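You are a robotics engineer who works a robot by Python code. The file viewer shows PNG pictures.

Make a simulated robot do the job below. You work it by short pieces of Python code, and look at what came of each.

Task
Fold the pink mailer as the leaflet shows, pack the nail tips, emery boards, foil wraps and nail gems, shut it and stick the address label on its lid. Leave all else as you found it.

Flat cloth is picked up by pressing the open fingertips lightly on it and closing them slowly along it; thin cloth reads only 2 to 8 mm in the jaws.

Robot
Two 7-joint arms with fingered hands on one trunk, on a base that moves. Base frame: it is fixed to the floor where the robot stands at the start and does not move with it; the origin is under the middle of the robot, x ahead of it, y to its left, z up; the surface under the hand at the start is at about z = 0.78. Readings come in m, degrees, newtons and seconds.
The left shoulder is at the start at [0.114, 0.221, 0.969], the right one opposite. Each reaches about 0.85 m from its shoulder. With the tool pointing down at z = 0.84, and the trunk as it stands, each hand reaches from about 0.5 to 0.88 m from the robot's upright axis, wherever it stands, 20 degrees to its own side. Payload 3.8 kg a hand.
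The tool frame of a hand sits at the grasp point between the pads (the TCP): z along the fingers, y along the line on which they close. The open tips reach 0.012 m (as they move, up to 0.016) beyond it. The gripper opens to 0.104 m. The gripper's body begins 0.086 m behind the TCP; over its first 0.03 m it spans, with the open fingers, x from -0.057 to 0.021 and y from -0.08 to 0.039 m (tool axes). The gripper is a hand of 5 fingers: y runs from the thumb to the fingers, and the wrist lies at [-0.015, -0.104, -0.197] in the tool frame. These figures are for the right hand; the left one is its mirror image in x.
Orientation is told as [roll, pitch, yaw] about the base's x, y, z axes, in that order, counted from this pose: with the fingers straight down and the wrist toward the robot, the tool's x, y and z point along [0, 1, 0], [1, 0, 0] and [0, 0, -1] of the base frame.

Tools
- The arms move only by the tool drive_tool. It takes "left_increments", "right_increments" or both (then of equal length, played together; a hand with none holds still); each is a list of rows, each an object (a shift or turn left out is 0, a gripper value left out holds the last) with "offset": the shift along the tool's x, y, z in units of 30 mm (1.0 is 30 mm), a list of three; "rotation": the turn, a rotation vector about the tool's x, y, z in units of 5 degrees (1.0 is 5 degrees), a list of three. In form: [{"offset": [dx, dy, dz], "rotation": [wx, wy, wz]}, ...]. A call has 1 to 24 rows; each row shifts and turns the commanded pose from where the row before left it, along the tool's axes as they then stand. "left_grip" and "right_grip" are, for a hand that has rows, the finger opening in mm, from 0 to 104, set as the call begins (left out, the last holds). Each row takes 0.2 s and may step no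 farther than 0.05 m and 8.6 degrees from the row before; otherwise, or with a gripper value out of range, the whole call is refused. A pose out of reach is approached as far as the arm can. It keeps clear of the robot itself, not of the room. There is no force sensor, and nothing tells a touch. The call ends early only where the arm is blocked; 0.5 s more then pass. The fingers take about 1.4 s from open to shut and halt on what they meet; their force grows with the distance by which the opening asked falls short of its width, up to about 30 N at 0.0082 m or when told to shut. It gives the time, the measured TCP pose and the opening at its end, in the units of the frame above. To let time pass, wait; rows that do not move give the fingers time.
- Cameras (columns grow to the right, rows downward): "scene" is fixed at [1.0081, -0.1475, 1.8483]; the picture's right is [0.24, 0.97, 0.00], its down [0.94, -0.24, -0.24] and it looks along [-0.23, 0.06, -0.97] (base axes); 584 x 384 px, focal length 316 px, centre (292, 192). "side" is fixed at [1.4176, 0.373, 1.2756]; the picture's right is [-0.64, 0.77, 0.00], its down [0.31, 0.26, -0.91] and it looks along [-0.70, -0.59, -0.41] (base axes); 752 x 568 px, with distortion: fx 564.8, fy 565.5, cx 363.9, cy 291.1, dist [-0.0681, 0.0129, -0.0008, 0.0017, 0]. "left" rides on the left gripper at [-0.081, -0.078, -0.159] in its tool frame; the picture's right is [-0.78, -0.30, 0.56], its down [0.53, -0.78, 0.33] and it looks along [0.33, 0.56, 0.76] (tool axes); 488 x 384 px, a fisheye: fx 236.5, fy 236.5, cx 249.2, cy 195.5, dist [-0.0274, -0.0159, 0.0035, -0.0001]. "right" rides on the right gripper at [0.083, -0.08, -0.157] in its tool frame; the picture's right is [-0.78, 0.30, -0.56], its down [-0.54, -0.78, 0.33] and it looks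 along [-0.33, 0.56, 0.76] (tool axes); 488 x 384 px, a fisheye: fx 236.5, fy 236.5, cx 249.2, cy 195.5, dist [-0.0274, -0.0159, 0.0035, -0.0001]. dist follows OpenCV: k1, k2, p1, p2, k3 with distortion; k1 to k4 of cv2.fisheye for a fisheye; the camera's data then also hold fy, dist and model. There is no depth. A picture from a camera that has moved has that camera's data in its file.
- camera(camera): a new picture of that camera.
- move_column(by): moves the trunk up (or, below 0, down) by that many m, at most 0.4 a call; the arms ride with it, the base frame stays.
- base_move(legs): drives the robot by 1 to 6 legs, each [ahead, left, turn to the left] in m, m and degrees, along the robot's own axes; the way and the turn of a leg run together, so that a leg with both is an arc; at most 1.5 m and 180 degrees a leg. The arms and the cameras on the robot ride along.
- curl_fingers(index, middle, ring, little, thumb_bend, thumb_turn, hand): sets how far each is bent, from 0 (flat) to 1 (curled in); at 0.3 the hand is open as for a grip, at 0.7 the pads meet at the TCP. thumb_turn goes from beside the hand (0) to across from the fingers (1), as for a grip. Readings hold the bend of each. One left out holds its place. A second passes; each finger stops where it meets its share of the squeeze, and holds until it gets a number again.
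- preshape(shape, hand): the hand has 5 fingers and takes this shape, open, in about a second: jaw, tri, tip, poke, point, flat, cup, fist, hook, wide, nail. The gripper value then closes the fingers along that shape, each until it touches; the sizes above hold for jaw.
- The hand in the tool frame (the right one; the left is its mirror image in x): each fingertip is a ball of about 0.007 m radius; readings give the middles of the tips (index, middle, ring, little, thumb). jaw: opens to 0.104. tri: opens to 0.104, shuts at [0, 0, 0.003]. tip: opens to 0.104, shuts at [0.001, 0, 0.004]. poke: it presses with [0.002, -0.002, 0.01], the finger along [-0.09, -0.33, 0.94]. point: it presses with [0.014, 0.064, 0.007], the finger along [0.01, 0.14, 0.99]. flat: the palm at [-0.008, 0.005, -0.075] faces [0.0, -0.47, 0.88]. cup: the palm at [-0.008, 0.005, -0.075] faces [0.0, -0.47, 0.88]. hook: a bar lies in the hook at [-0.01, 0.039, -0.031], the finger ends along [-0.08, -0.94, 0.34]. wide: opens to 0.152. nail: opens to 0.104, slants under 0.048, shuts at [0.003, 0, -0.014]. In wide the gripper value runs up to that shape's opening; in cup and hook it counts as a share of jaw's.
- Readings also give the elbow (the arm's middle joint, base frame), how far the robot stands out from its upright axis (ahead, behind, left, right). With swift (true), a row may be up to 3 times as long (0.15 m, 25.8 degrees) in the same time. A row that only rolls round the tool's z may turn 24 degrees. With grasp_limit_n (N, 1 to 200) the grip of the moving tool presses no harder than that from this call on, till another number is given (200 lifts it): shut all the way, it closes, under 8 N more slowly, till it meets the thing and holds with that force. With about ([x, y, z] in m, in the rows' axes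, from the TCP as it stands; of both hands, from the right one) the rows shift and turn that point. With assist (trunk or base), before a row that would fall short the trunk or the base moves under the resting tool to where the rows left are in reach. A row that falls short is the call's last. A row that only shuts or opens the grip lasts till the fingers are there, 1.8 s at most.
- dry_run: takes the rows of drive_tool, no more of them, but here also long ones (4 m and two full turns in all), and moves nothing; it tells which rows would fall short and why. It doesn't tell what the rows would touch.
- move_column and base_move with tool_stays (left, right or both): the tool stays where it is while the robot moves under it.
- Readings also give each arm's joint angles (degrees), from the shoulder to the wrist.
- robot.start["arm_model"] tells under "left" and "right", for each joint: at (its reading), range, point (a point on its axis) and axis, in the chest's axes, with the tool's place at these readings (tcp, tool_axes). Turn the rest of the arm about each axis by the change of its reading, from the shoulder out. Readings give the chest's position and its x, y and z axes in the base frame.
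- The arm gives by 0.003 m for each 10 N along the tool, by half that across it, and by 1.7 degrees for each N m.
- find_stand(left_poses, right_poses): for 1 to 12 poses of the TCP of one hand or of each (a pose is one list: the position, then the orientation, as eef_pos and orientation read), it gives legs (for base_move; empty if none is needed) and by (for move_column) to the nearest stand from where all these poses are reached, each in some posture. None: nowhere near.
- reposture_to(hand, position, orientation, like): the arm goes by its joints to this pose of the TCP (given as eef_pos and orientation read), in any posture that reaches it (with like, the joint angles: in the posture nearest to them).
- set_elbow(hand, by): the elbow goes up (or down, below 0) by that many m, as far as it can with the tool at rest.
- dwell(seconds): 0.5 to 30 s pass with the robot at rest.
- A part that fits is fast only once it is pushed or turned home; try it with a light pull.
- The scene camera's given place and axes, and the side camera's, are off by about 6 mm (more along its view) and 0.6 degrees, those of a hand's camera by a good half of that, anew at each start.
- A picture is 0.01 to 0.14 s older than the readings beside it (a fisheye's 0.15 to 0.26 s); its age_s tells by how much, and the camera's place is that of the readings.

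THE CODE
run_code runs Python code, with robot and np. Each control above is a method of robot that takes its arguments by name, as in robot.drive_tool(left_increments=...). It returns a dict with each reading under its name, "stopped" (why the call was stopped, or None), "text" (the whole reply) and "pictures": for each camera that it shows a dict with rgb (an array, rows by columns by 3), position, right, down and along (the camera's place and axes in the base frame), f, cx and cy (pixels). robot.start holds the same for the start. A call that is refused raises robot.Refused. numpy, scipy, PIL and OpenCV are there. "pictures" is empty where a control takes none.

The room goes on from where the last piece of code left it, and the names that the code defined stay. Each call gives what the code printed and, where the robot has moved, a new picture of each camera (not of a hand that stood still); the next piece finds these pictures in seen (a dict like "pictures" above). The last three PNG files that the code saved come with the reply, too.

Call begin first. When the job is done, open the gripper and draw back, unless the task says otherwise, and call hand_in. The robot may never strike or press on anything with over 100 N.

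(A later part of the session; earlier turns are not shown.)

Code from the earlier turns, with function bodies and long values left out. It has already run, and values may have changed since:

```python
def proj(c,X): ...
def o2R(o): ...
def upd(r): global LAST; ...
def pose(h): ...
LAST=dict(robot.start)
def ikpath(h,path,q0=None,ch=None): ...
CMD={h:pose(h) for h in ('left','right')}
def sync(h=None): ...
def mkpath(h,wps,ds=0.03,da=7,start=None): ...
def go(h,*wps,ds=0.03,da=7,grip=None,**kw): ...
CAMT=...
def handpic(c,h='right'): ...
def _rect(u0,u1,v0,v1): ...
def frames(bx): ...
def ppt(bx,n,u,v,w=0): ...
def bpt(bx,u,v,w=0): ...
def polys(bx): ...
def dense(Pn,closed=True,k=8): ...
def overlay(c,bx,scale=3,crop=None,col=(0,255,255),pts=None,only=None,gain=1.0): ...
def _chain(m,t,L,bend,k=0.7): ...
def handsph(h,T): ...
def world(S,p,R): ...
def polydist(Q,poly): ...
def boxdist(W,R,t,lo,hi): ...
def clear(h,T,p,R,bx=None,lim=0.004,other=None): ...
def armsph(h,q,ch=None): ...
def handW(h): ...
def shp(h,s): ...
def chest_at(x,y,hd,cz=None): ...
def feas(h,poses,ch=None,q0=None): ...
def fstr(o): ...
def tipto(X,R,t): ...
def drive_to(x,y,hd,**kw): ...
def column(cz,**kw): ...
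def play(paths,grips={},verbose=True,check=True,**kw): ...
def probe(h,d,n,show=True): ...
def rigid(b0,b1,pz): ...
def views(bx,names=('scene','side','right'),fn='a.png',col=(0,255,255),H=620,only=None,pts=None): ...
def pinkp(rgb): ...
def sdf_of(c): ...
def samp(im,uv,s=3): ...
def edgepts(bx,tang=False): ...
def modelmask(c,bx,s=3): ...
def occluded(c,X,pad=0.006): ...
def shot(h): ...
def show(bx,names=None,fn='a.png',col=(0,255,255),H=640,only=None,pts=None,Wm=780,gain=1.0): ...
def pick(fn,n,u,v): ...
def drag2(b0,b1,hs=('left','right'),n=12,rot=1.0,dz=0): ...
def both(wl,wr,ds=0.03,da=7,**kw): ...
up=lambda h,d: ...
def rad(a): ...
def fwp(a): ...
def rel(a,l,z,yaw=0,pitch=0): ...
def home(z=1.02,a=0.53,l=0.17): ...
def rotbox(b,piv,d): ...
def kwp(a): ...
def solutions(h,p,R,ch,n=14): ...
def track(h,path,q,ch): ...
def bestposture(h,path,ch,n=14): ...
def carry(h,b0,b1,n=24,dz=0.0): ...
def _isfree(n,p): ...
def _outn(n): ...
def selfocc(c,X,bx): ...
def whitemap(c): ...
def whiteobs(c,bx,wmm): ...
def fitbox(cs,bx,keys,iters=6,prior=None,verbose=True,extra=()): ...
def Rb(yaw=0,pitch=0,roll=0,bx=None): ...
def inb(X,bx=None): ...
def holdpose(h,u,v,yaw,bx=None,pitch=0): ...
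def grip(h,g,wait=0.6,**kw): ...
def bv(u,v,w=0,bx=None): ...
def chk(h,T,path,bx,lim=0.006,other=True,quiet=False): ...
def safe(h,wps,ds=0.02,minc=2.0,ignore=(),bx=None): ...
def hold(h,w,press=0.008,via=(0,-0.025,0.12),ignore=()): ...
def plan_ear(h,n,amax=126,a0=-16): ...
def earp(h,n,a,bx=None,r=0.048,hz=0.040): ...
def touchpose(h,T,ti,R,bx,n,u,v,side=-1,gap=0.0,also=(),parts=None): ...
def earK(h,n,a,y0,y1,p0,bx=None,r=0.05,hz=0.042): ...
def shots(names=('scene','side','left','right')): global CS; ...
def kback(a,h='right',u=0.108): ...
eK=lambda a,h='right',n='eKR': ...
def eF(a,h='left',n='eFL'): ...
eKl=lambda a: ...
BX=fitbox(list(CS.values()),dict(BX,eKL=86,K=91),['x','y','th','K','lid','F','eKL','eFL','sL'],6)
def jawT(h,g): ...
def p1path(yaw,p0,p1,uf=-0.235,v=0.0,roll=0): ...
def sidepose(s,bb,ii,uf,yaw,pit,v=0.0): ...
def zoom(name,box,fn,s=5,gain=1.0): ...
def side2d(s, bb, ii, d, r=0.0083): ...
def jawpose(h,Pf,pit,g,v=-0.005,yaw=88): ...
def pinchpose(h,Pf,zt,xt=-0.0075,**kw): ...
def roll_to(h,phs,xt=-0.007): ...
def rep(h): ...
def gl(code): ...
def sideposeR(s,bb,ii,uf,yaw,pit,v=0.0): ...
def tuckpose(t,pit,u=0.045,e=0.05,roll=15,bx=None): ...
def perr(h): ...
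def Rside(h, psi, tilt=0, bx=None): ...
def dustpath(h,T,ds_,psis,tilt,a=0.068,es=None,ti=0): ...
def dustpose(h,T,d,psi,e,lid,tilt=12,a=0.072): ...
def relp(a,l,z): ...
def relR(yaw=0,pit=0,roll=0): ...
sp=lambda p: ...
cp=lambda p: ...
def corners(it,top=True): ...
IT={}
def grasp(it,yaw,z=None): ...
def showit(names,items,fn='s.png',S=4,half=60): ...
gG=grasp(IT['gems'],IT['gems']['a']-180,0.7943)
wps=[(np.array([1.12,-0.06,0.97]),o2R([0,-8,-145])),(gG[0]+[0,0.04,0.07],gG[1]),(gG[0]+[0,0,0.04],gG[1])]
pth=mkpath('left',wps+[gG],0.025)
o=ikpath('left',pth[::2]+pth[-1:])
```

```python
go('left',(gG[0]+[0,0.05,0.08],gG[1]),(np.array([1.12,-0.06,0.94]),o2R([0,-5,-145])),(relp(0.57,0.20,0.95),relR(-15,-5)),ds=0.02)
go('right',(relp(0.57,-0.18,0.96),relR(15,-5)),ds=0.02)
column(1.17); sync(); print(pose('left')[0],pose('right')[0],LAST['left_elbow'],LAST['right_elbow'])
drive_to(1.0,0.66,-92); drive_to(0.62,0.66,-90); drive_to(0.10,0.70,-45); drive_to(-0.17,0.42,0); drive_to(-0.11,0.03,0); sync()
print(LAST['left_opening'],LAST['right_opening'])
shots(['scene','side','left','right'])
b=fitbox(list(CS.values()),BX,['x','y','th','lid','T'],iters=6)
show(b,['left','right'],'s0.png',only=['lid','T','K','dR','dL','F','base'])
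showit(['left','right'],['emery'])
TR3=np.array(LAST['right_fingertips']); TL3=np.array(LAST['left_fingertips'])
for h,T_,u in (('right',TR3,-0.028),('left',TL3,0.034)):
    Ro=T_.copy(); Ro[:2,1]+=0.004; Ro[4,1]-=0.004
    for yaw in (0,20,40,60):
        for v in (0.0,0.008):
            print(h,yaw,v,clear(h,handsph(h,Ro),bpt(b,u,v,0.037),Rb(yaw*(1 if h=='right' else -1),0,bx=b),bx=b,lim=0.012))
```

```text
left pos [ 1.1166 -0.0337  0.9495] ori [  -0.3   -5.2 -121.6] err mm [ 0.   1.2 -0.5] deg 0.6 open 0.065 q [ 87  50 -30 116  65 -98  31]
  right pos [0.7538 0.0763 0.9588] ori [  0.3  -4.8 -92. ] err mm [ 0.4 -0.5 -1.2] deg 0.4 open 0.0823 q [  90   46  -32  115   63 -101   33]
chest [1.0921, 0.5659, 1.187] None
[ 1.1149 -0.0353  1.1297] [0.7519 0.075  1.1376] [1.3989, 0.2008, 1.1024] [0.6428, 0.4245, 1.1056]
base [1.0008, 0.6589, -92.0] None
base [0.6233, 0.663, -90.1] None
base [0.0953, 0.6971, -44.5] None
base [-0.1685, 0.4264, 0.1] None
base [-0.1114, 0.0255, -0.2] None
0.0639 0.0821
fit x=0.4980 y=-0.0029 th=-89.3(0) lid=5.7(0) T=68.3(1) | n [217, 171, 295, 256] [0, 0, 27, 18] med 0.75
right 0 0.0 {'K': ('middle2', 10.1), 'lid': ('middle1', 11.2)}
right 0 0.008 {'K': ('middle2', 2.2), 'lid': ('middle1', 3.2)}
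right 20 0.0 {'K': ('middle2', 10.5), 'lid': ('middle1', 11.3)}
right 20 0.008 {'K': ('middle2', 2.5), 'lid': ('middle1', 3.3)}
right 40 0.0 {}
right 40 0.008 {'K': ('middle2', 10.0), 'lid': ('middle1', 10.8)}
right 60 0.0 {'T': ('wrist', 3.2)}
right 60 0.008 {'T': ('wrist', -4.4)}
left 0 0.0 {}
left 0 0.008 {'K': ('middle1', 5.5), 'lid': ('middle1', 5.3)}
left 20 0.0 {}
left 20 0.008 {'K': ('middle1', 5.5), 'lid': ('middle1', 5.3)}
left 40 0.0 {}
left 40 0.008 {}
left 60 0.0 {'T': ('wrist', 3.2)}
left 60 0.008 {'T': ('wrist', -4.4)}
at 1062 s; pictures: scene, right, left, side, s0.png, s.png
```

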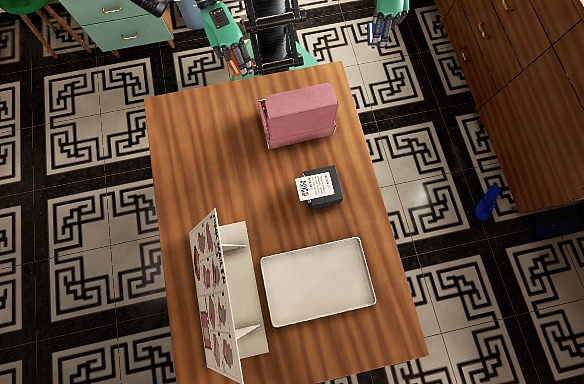

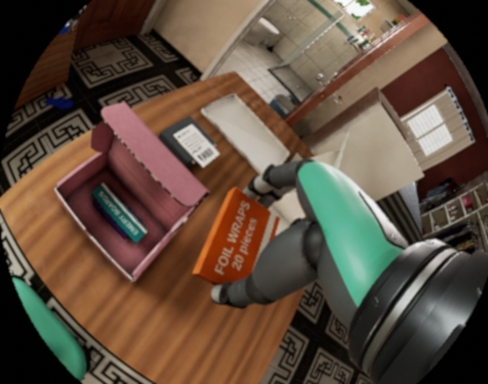

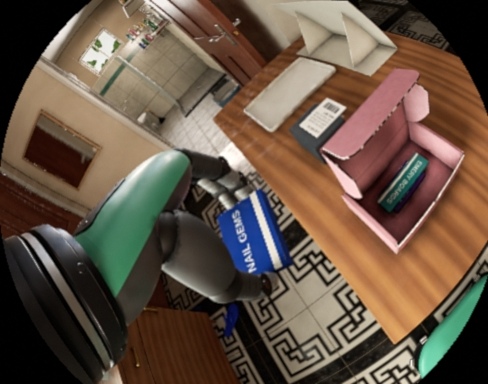

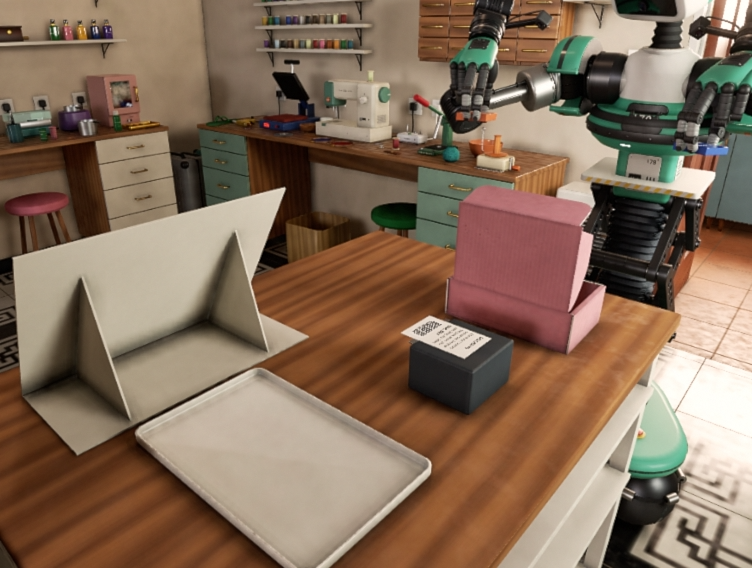

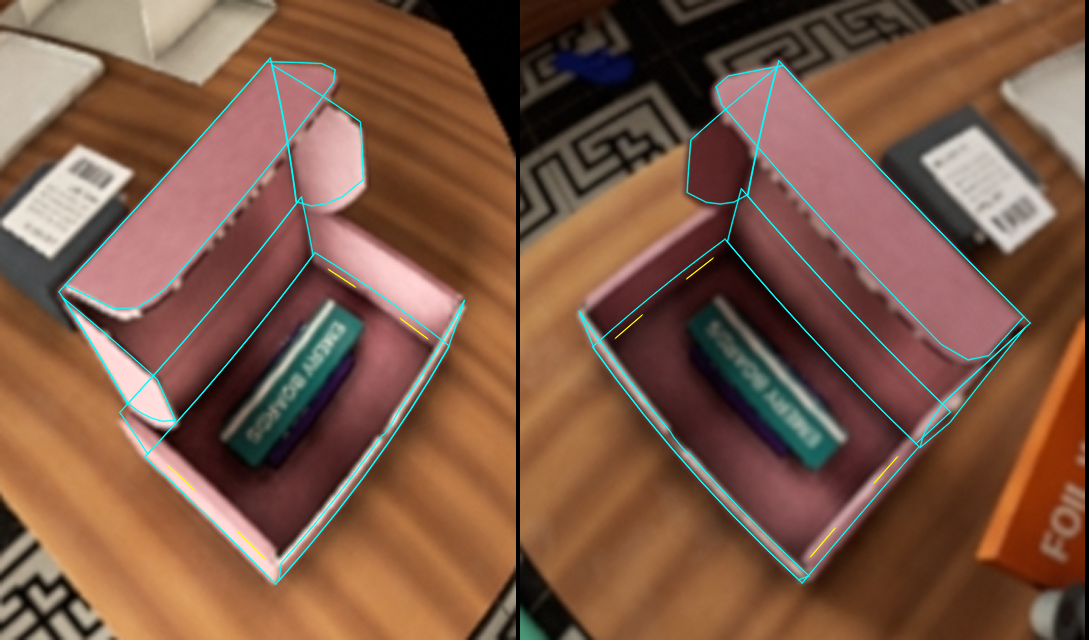

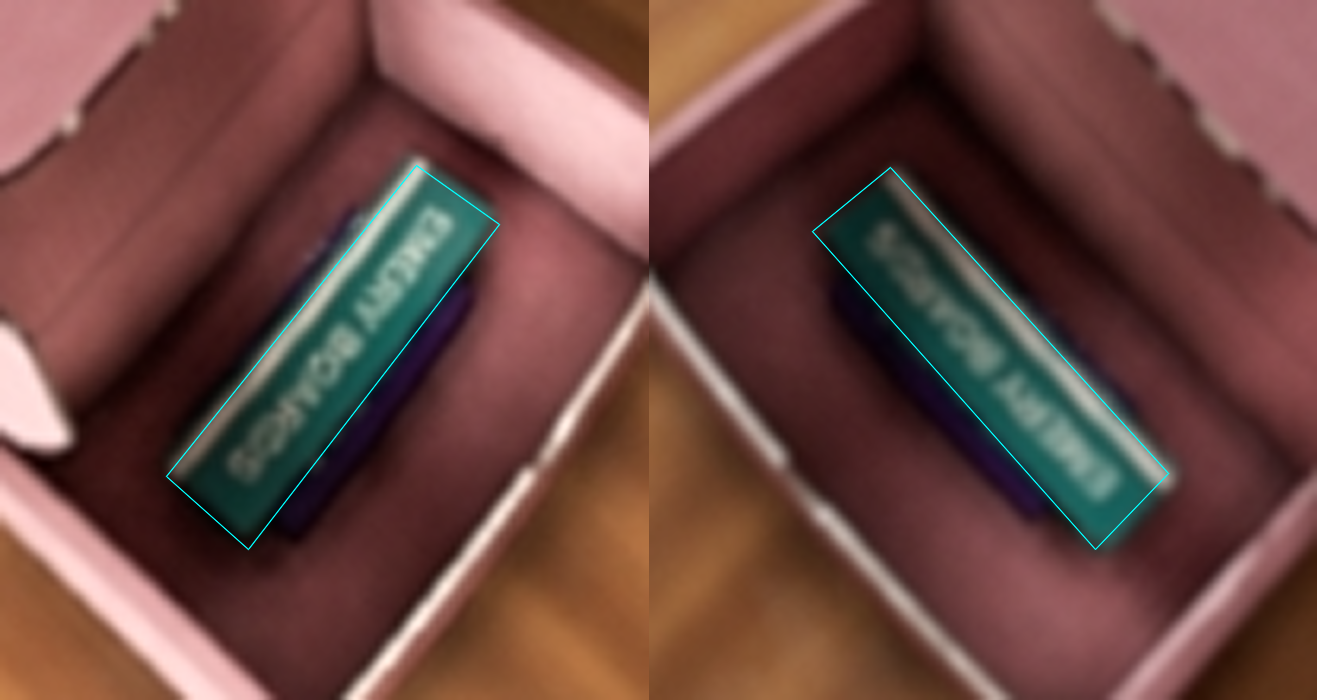

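```python
BX.update({k:b[k] for k in ('x','y','th','lid','T')})
def put(h,u,v,hz,gs):
    sg=1 if h=='right' else -1
    safe(h,[(bpt(BX,sg*0.12,-0.11,0.25),Rb(sg*12,-5)),(bpt(BX,u,-0.07,0.135),Rb(0,-5)),(bpt(BX,u,v-0.012,0.098),Rb(0,0)),(bpt(BX,u,v,0.07),Rb(0,0)),(bpt(BX,u,v,hz+0.010),Rb(0,0))],ds=0.02)
    go(h,(bpt(BX,u,v,hz),Rb(0,0)),ds=0.004)
    for g in gs: grip(h,g,wait=0.5)
    go(h,up(h,0.022),ds=0.008)
    safe(h,[(bpt(BX,u,v-0.012,0.098),Rb(0,0)),(bpt(BX,u,-0.07,0.135),Rb(0,-5)),(bpt(BX,sg*0.15,-0.09,0.20),Rb(sg*15,-10))],ds=0.025)
put('right',-0.028,0.002,0.0368,(85,91))
shots(['scene','side','left','right'])
IT['foil'].update(x=bpt(BX,-0.028,0.002)[0],y=bpt(BX,-0.028,0.002)[1],a=BX['th']+90,z=0.8185)
showit(['left','right'],['emery','foil'])
```

```text
right 25 clear {} ik 0.0000 marg 21
  right pos [0.4981 0.025  0.8285] ori [0.1 0.  0.6] err mm [-1.5 -0.1  0.7] deg 0.2 open 0.082 q [ 55  10 -56  74  17 -72  50]
  right pos [0.4992 0.025  0.8195] ori [0.1 0.  0.6] err mm [-0.4 -0.1  1.7] deg 0.2 open 0.0819 q [ 55  10 -58  72  17 -71  51]
right opening 0.0846 [[0.0089, 0.0475, 0.0041], [-0.0089, 0.0477, 0.0025], [-0.0253, -0.0045, -0.0649], [-0.0368, -0.0064, -0.0704], [-0.0011, -0.05, 0.0031]]
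right opening 0.0928 [[0.009, 0.0519, 0.0043], [-0.0093, 0.0527, 0.0034], [-0.025, -0.0076, -0.056], [-0.0365, -0.0078, -0.0631], [-0.0004, -0.054, 0.0027]]
  right pos [0.4996 0.0226 0.8415] ori [0.1 0.  0.6] err mm [-0.  -2.5  1.7] deg 0.2 open 0.0928 q [ 56  10 -56  74  18 -74  50]
right 13 clear {} ik 0.0000 marg 22
  right pos [ 0.4083 -0.156   0.9824] ori [  0.  -10.2  15.4] err mm [-1.6 -2.   1.4] deg 0.4 open 0.0928 q [ 44  55 -35 122  44 -70  34]
at 1076 s; pictures: scene, right, side, s.png
```

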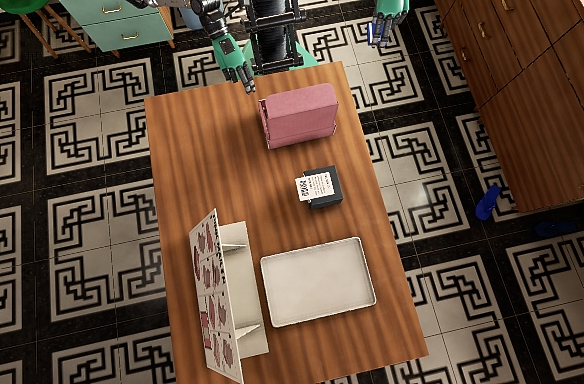

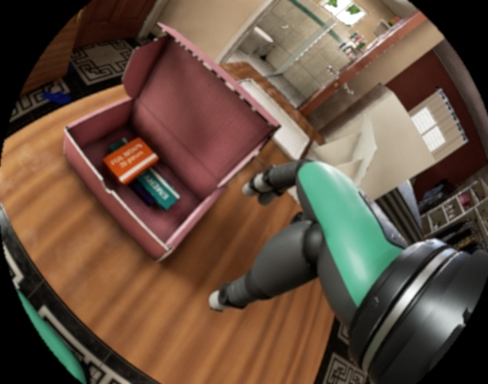

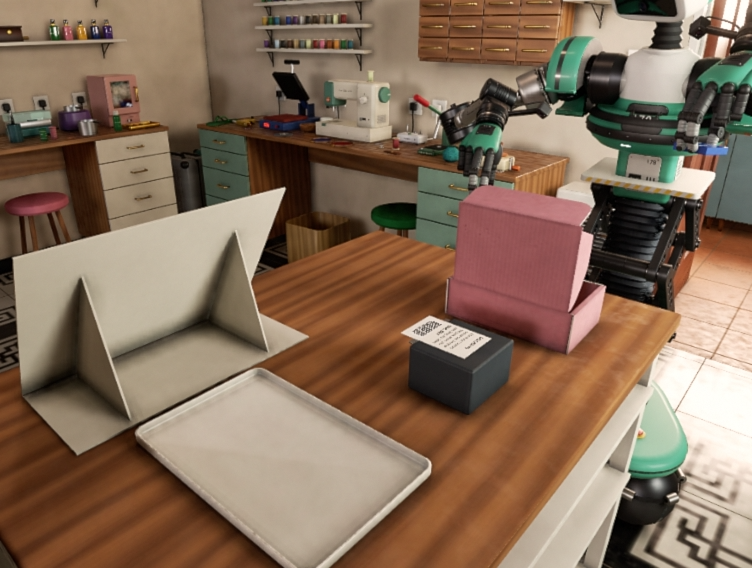

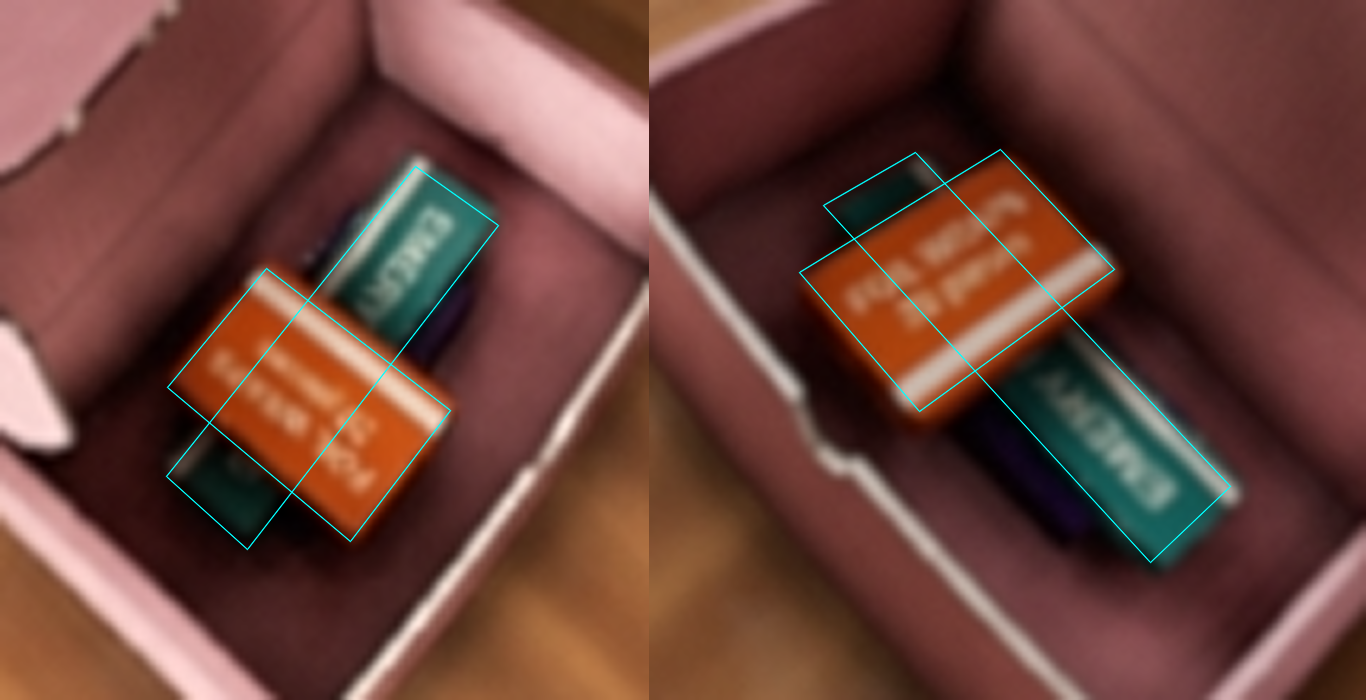

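```python
safe('right',[(bpt(BX,0.24,-0.08,0.20),Rb(20,-12))],ds=0.025)
drive_to(-0.11,-0.05,0,tool_stays='both'); sync()
put('left',0.034,0.005,0.0368,(69,76))
shots(['scene','side','left','right'])
IT['gems'].update(x=bpt(BX,0.034,0.005)[0],y=bpt(BX,0.034,0.005)[1],a=BX['th']+90,z=0.8165)
showit(['left','right'],['gems','foil'])
```

```text
right 4 clear {} ik 0.0000 marg 23
  right pos [ 0.4205 -0.2445  0.9819] ori [ -0.2 -11.9  20.6] err mm [-0.5 -0.6  0.9] deg 0.3 open 0.0928 q [ 36  70 -27 116  64 -54  16]
base [-0.1078, -0.0516, -0.3] None
left 27 clear {'lid': ('middle1', 7.9, 24)} ik 0.0000 marg 20
  left pos [ 0.5039 -0.0384  0.8273] ori [-0.2  0.2  0.5] err mm [ 0.5 -1.6 -0.5] deg 0.4 open 0.0639 q [ 55  10 -56  73  16 -72  50]
  left pos [ 0.5038 -0.0389  0.8185] ori [-0.4  0.   0.7] err mm [ 0.4 -2.1  0.7] deg 0.4 open 0.0644 q [ 54  10 -56  72  16 -71  50]
left opening 0.0689 [[-0.009, 0.0418, 0.0044], [0.0092, 0.0418, 0.0022], [0.0252, -0.0045, -0.0663], [0.0367, -0.0051, -0.0704], [0.0, -0.0424, 0.0032]]
left opening 0.0755 [[-0.0083, 0.0445, 0.004], [0.0084, 0.0446, 0.0041], [0.0251, -0.0037, -0.0647], [0.0367, -0.0051, -0.0704], [0.0002, -0.0461, 0.003]]
  left pos [ 0.5027 -0.0384  0.8377] ori [-0.2  0.1  0.6] err mm [-0.7 -1.6 -2.1] deg 0.3 open 0.0766 q [ 56  11 -56  74  18 -74  50]
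left 13 clear {} ik 0.0000 marg 21
  left pos [0.4072 0.1443 0.9807] ori [  0.  -10.  -14.2] err mm [ 1.1 -1.7 -0.3] deg 0.1 open 0.0757 q [ 41  57 -34 123  45 -70  34]
at 1094 s; pictures: scene, right, left, side, s.png
```

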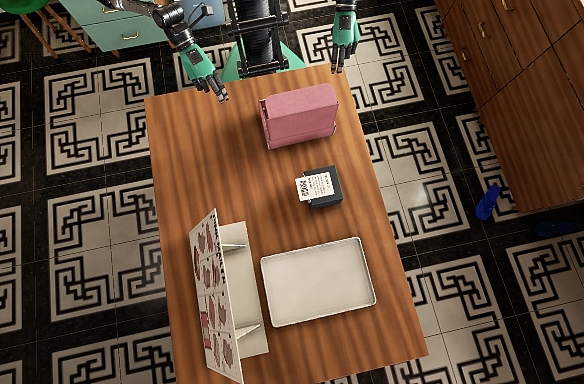

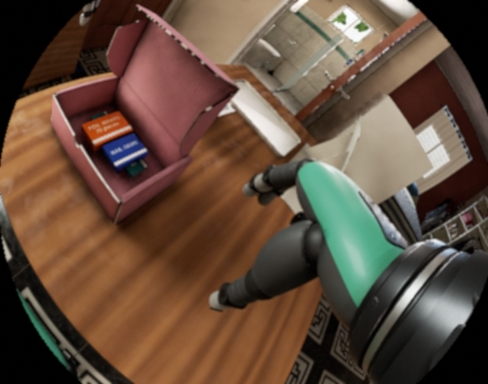

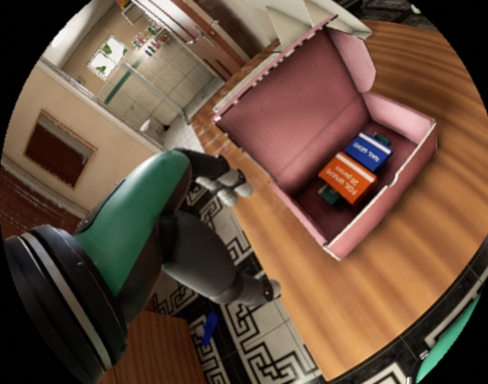

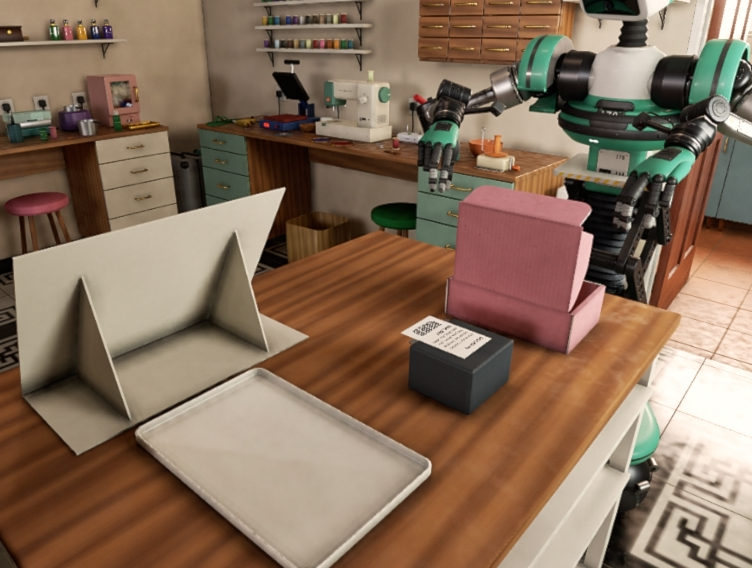

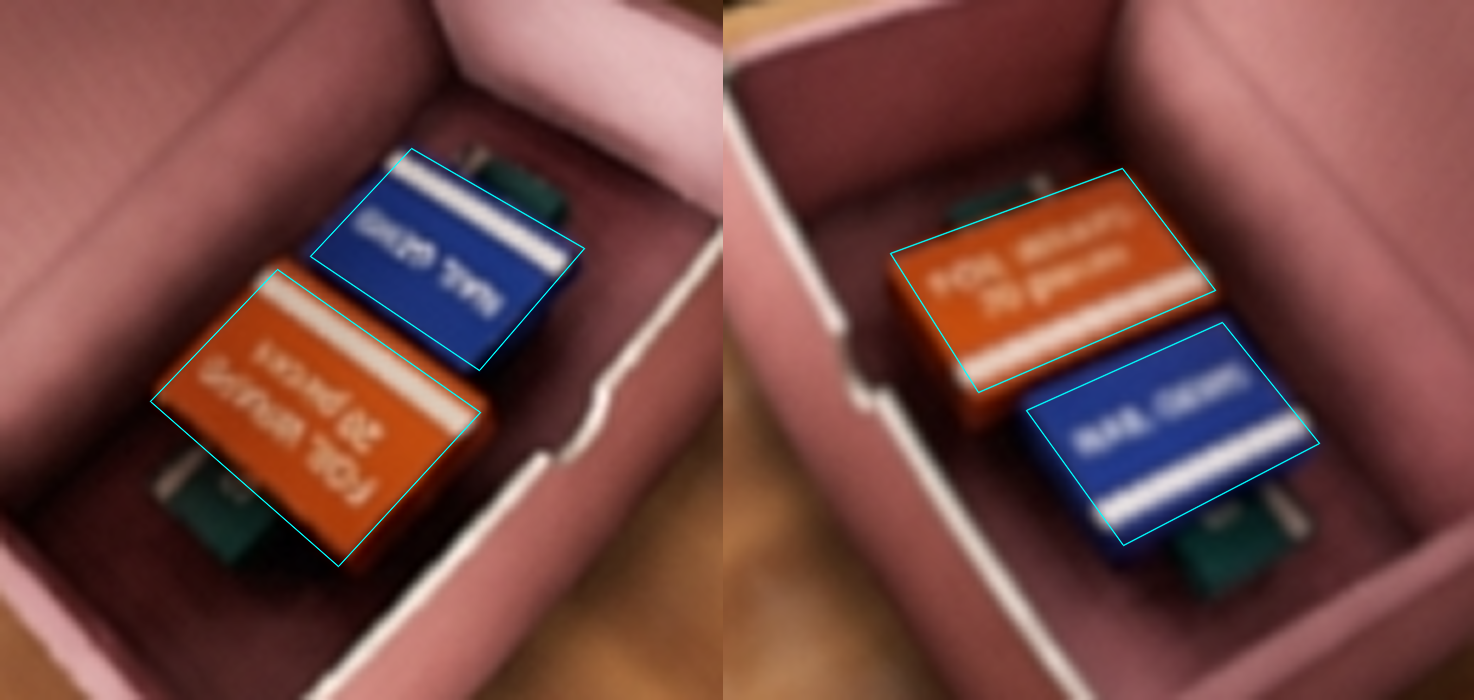

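```python
drive_to(-0.13,0.0,0,tool_stays='both'); sync()
for h,sg in (('left',-1),('right',1)):
    R=Rb(sg*5,-25); p=bpt(BX,sg*0.11,-0.20,0.30)-R@CAMT[h][0]
    print(inb(p)); safe(h,[(p,R)],ds=0.025)
shots(['scene','side','left','right'])
b=fitbox(list(CS.values()),BX,['x','y','th','F','K','lid','T','dL','dR'],iters=6)
show(b,['left','right'],'s.png',only=['lid','T','K','dR','dL','F','bL','bR'])
for h,n,sg in (('left','dL',-1),('right','dR',1)):
    uv=proj(CS[h],ppt(b,n,sg*0.14,0.22,0))[0].astype(int); zoom(h,(max(0,uv[0]-65),max(0,uv[1]-60),uv[0]+65,uv[1]+70),h+'.png',6,1.2)
```

```text
base [-0.1354, 0.004, -0.0] None
[-0.1787 -0.0556  0.1889]
left 3 clear {} ik 0.0000 marg 25
  left pos [0.4394 0.1761 0.9701] ori [ -0.1 -25.   -4.4] err mm [-0.8  1.   0.2] deg 0.2 open 0.0757 q [ 38  48 -38 119  15 -63  49]
[ 0.1806 -0.0544  0.1915]
right 3 clear {} ik 0.0000 marg 26
  right pos [ 0.4448 -0.184   0.9724] ori [  0.1 -25.1   5.6] err mm [-1.   0.1 -0.1] deg 0.2 open 0.0928 q [ 36  49 -35 118  18 -60  45]
fit x=0.4979 y=-0.0041 th=-89.5(0) F=85.6(0) K=89.7(1) lid=2.1(1) T=70.9(0) dL=88.7(0) dR=88.6(0) | n [216, 173, 215, 274] [0, 0, 21, 26] med 0.74
at 1099 s; pictures: scene, right, left, side, s.png, left.png, right.png
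```

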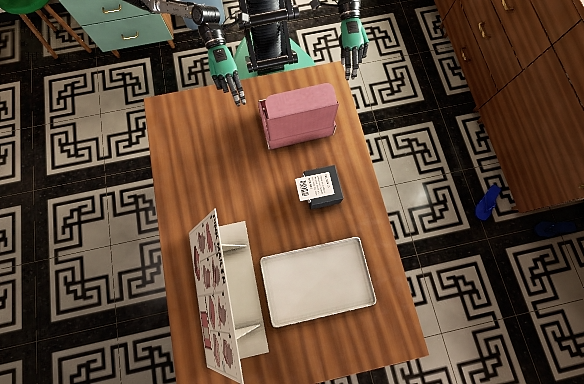

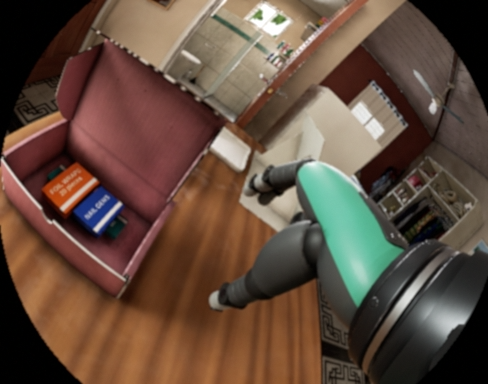

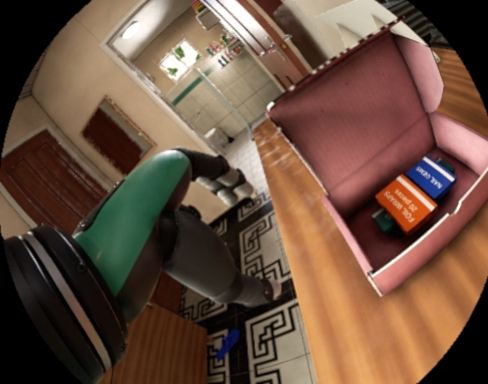

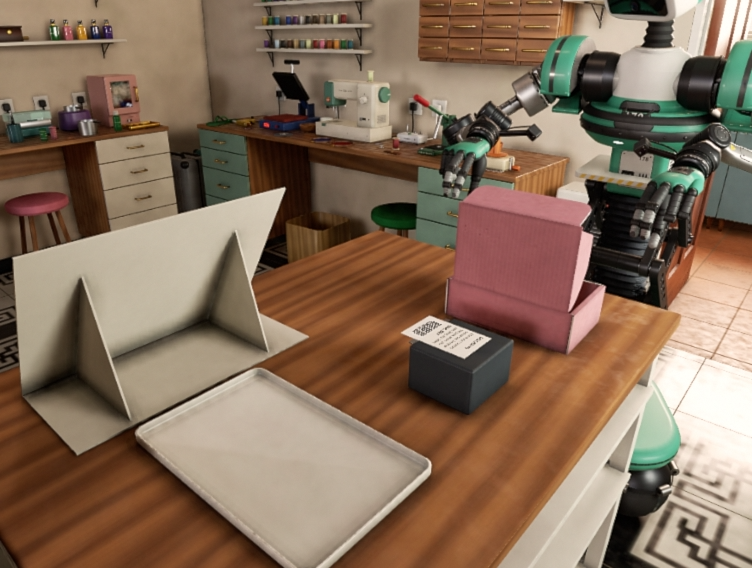

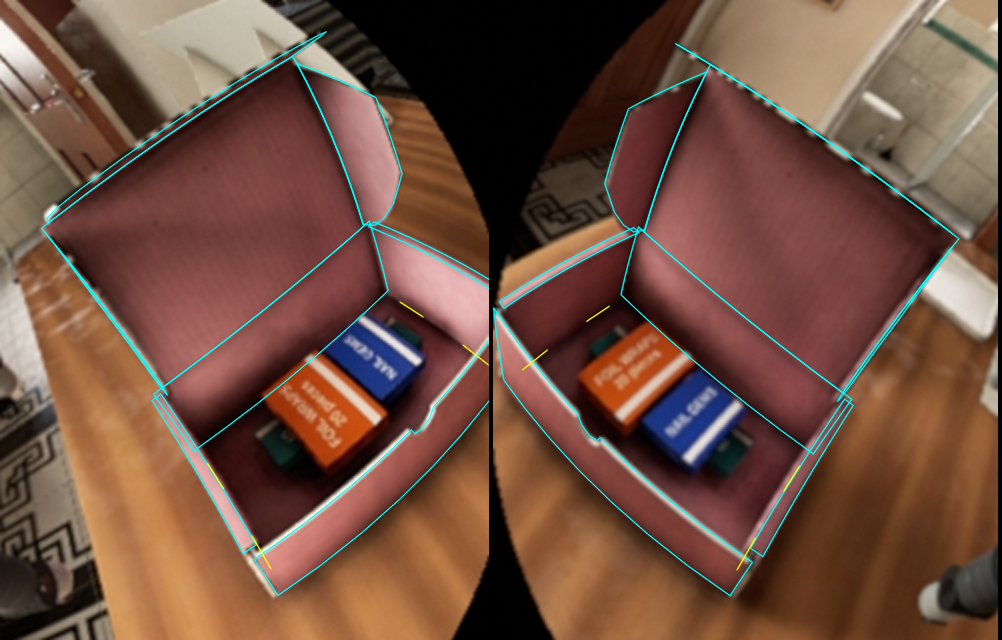

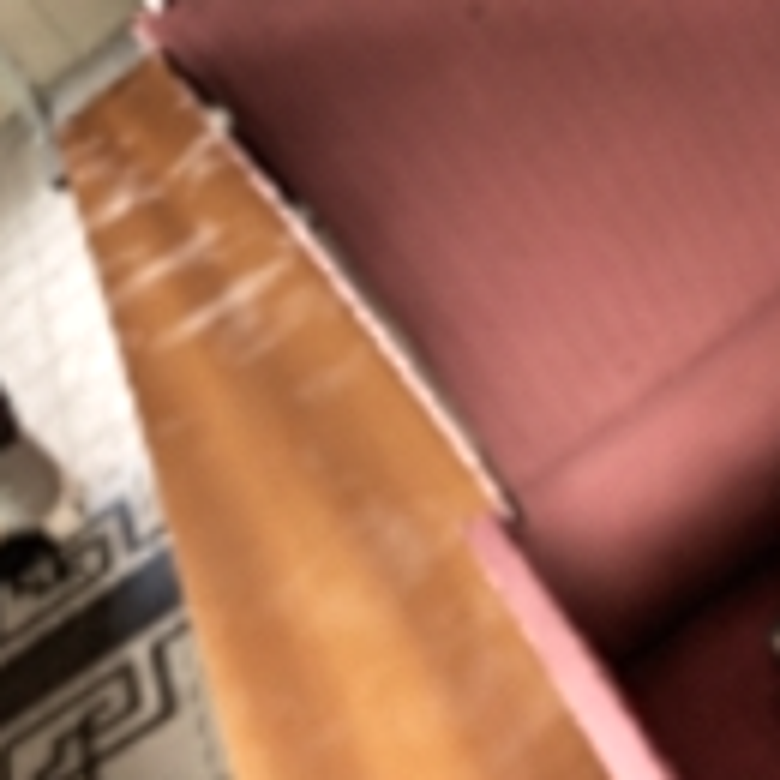

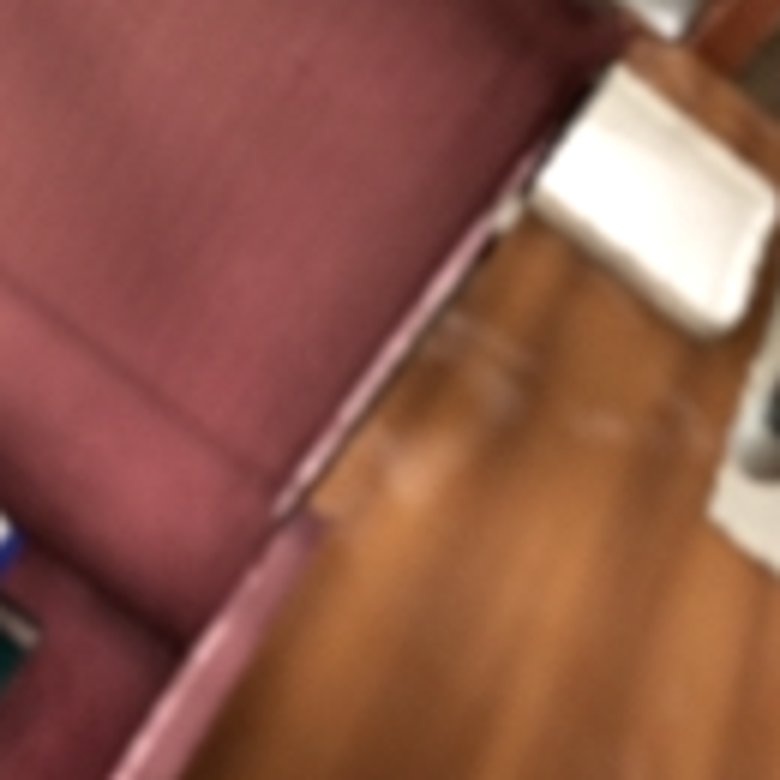

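```python
BX.update(x=0.4975,y=-0.0035,th=-89.45,F=86.5,K=87.5,lid=4.3,T=70,dL=92,dR=86.5)
upd(robot.preshape(shape='point',hand='right'))
grip('left',36,wait=0.8,grasp_limit_n=200)
safe('left',[(bpt(BX,-0.05,-0.085,0.12),Rb(0,-5)),(bpt(BX,-0.045,-0.0795,0.05),Rb(0,-5))],ds=0.02)
grip('left',0,wait=0.6)
TPr=np.array(LAST['right_fingertips'])
Rq=Rb(60,-35)
def dq(d,gap=0): 
    m=dict(BX,dR=d); return touchpose('right',TPr,0,Rq,m,'dR',0.160,0.235,side=-1,gap=gap),m
a0=dq(86,0.02); a1=dq(86); a2=dq(101)
print(inb(a1[0][0]+Rq@TPr[0]),inb(a2[0][0]+Rq@TPr[0]))
chk('right',TPr,[a1[0],a2[0]],[a1[1],a2[1]],0.02)
safe('right',[(a0[0][0]+bv(0.04,-0.02,0.02),Rq),a0[0]],ds=0.02)
go('right',a1[0],a2[0],ds=0.004); upd(robot.dwell(seconds=0.5))
shots(['scene','side','left','right'])
b=fitbox(list(CS.values()),a2[1],['x','y','th','lid','dR'],iters=6)
go('right',a1[0],a0[0],ds=0.006)
shots(['scene','side','left','right'])
b=fitbox(list(CS.values()),dict(b,dR=91),['x','y','th','lid','dR'],iters=6)
show(b,['left','right'],'s.png',only=['lid','T','K','dR','dL','F','bL','bR'])
```

```text
left opening 0.0359 [[-0.0088, 0.0261, 0.004], [0.0081, 0.0252, 0.0043], [0.025, -0.007, -0.0548], [0.0359, -0.008, -0.0612], [-0.0003, -0.0255, 0.0029]]
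left 12 clear {'F': ('ring2', 2.2, 11)} ik 0.0000 marg 26
  left pos [0.4174 0.0399 0.8299] ori [-0.1 -5.1  0.7] err mm [-0.2 -0.8 -1.1] deg 0.2 open 0.0359 q [ 42  21 -53  97   8 -77  55]
left opening 0.0 [[-0.0077, 0.004, 0.0049], [0.0091, 0.004, 0.0025], [0.0258, -0.0079, -0.0621], [0.0351, -0.0066, -0.0668], [-0.0007, -0.0081, 0.0019]]
[0.1215 0.0273 0.1573] [0.1083 0.026  0.1573]
right 2 clear {'dR': ('index3', -0.0, 0)} ik 0.0002 marg 42
right 11 clear {} ik 0.0000 marg 29
  right pos [ 0.514  -0.1955  0.9026] ori [  0.  -35.3  60.6] err mm [-0.   1.1 -0.6] deg 0.3 open 0.0962 q [ 52  36 -35  56 118 -59 -80]
  right pos [ 0.5106 -0.1635  0.9014] ori [  0.1 -35.1  60.6] err mm [-0.4  0.  -1.7] deg 0.2 open 0.0001 q [ 51  35 -37  61 117 -54 -77]
fit x=0.4960 y=-0.0034 th=-88.8(0) lid=5.9(0) dR=103.1(1) | n [198, 170, 132, 185] [0, 0, 17, 27] med 0.66
  right pos [ 0.5135 -0.197   0.9032] ori [  0.  -35.2  60.6] err mm [-0.5 -0.4  0. ] deg 0.2 open 0.0001 q [ 52  36 -35  56 118 -58 -80]
fit x=0.4948 y=-0.0037 th=-88.6(0) lid=5.8(0) dR=89.5(2) | n [216, 172, 129, 188] [0, 0, 17, 24] med 0.78
at 1117 s; pictures: scene, right, left, side, s.png
```

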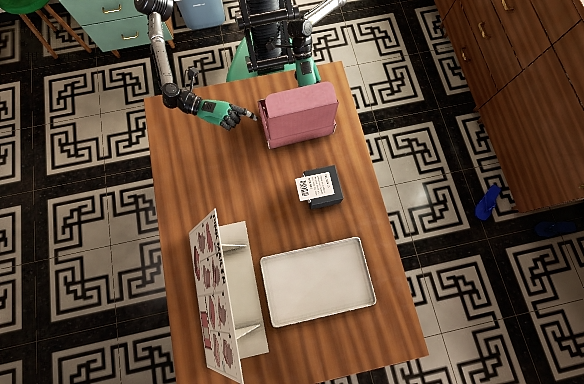

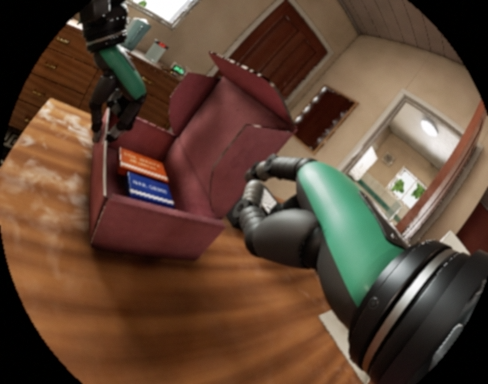

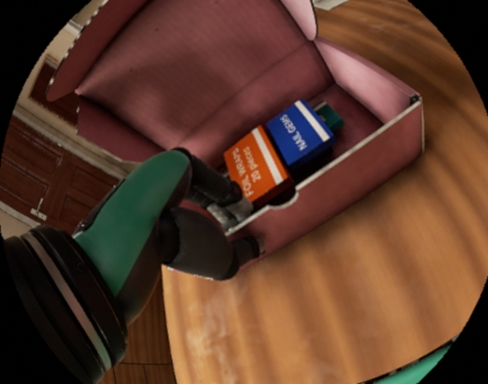

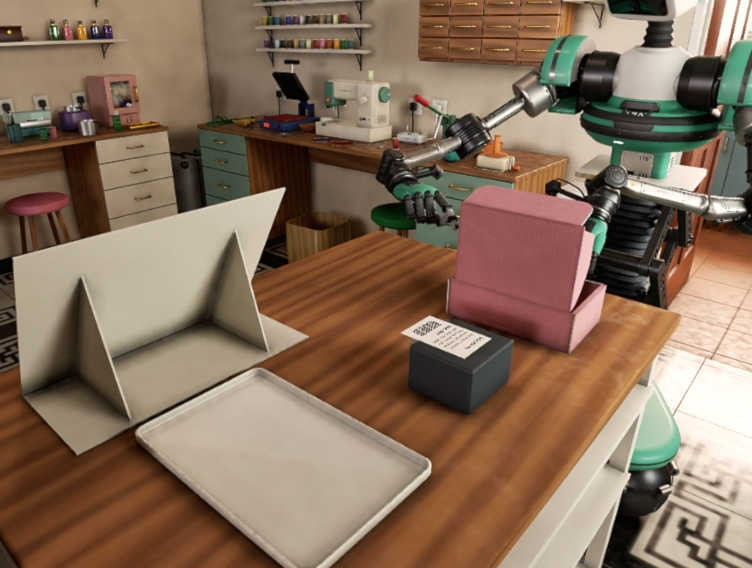

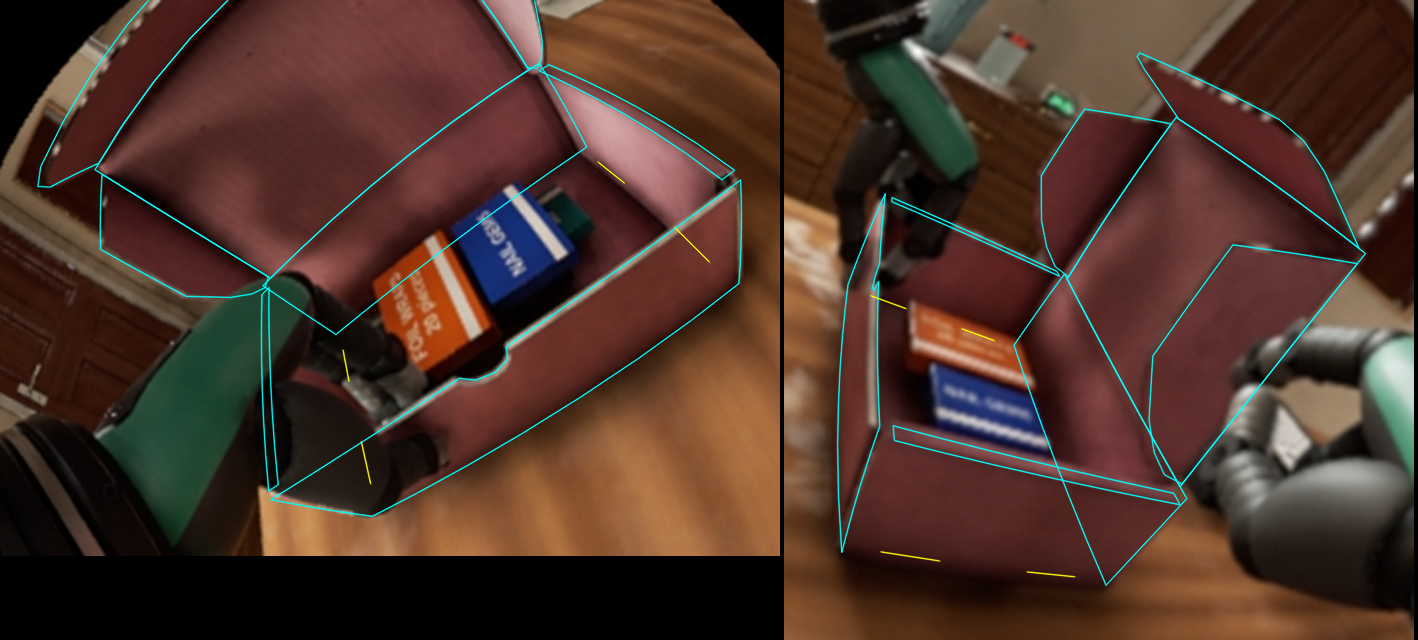

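```python
BX.update(x=0.4955,y=-0.0035,th=-88.7,lid=5.5,dR=90)
go('right',(CMD['right'][0]+bv(0.05,-0.05,0.04),None),ds=0.02)
go('left',(CMD['left'][0]+[-0.05,0,0.001],None),ds=0.005)
BX['x']-=0.05
grip('left',10,wait=0.5); grip('left',36,wait=0.5)
go('left',up('left',0.06),(CMD['left'][0]+bv(-0.02,-0.02,0.10),None),ds=0.015)
shots(['scene','side','left','right'])
b=fitbox(list(CS.values()),BX,['x','y','th','lid','T'],iters=6); BX.update({k:b[k] for k in ('x','y','th','lid','T')})
show(b,['left','right'],'s.png',only=['lid','T','K','dR','dL','F','bL','bR'])
safe('left',[(relp(0.50,0.10,1.02),relR(-10,-12)),(relp(0.54,0.19,1.10),relR(-15,-15))],ds=0.03)
safe('right',[(relp(0.54,-0.22,1.10),relR(25,-20))],ds=0.03)
drive_to(-0.16,0.42,0); drive_to(0.10,0.70,-45); drive_to(0.45,0.62,-90); sync()
```

```text
right pos [ 0.4654 -0.2466  0.9433] ori [  0.  -35.2  60.6] err mm [0.2 1.1 0.1] deg 0.2 open 0.0001 q [ 44  50 -31  72 124 -59 -75]
  left pos [0.367  0.0405 0.8323] ori [-0.1 -5.2  0.9] err mm [-0.6 -0.2  0.3] deg 0.4 open 0.0 q [ 38  25 -55 108   5 -82  58]
left opening 0.0107 [[-0.0087, 0.0121, 0.0037], [0.008, 0.0121, 0.0041], [0.0246, -0.0068, -0.056], [0.0366, -0.0078, -0.0618], [-0.0002, -0.0128, 0.0028]]
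left opening 0.036 [[-0.0087, 0.0245, 0.0039], [0.0082, 0.025, 0.0039], [0.0246, -0.0068, -0.056], [0.0366, -0.0078, -0.0618], [0.0003, -0.0258, 0.0026]]
  left pos [0.3463 0.059  0.9318] ori [-0.1 -5.1  0.7] err mm [-0.8 -1.3 -0.2] deg 0.2 open 0.036 q [ 42  27 -48 121  13 -97  55]
fit x=0.4460 y=-0.0015 th=-87.9(0) lid=5.1(0) T=69.6(1) | n [214, 215, 156, 262] [0, 0, 25, 22] med 0.76
left 9 clear {} ik 0.0000 marg 17
  left pos [0.4043 0.1936 1.0994] ori [ -0.2 -15.2 -14.7] err mm [-0.3 -0.3 -0.6] deg 0.4 open 0.036 q [ 51  45 -21 120  47 -86  26]
right 6 clear {} ik 0.0000 marg 26
  right pos [ 0.4038 -0.2161  1.1002] ori [ -0.2 -20.2  25. ] err mm [-0.8  0.   0.2] deg 0.3 open 0.0001 q [ 61  71 -40 119  70 -56  21]
base [-0.1581, 0.4194, 0.2] None
base [0.103, 0.6966, -44.9] None
base [0.4505, 0.6235, -90.0] None
at 1143 s; pictures: scene, right, left, side, s.png
```

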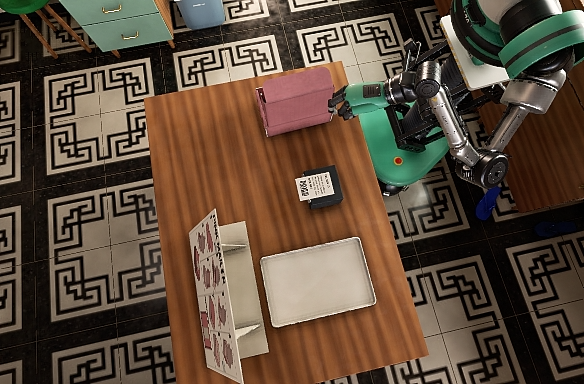

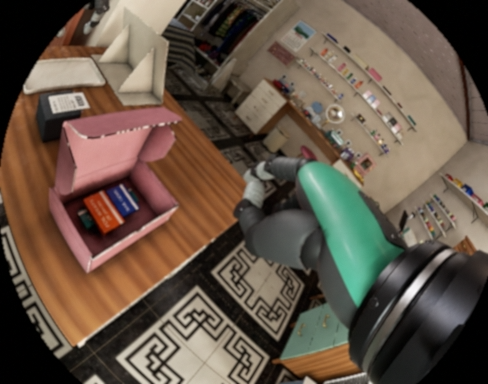

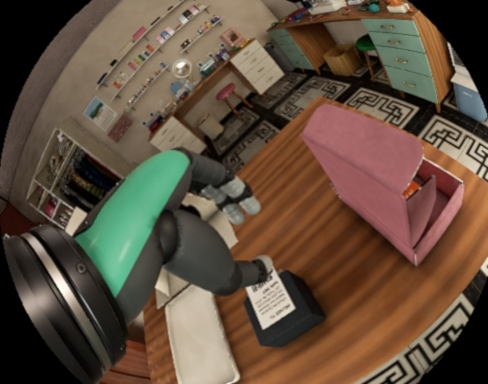

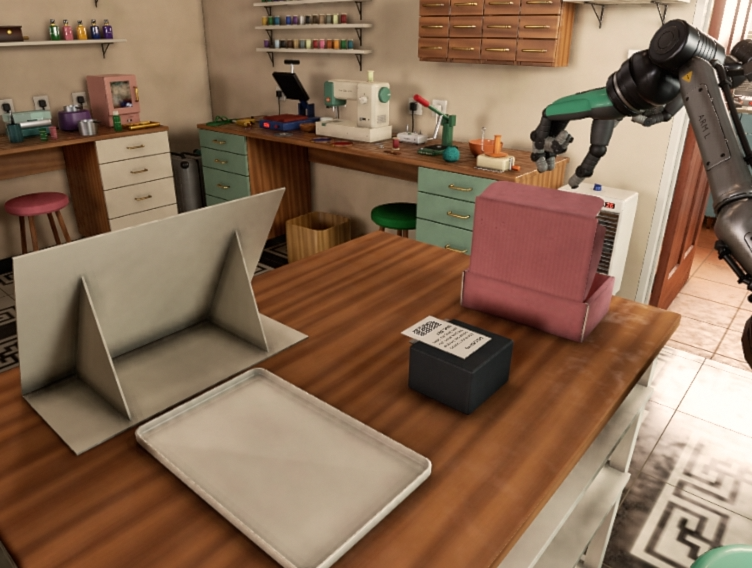

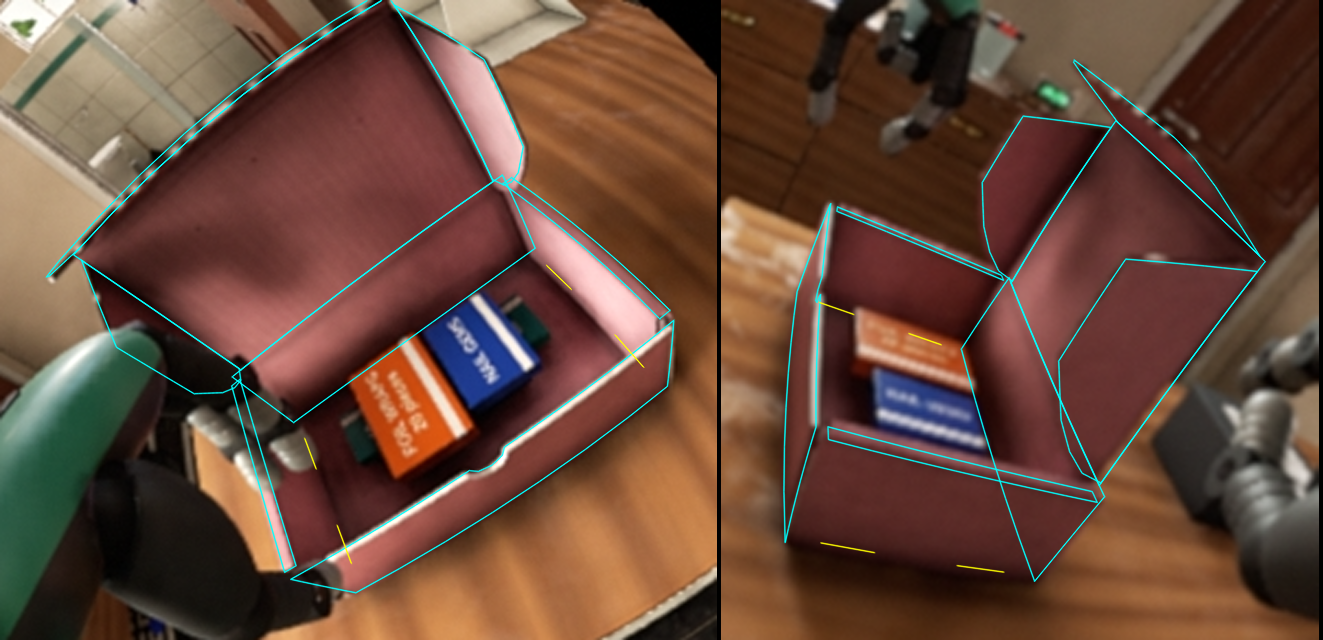

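```python
import inspect
print(BX)
shots(['scene','side','left','right'])
show(BX,['scene','side','left','right'],'s.png')
```

```text
<lambda> (h, d)
{'x': 0.4459693294613496, 'y': -0.0015283012546147602, 'z': 0.781, 'th': -87.94380128016684, 'F': 86.5, 'rx': 0, 'K': 87.5, 'lid': 5.113789463962149, 'dL': 92, 'eFR': 84.46962511964863, 'eKR': 84.8971435520418, 'eFL': 86.54482460139218, 'eKL': 90, 'sL': 90, 'bL': 90, 'iL': 90, 'sR': 90, 'bR': 90, 'iR': 90, 'T': 69.58971210526235, 'dR': 90}
at 1144 s; pictures: scene, side
```

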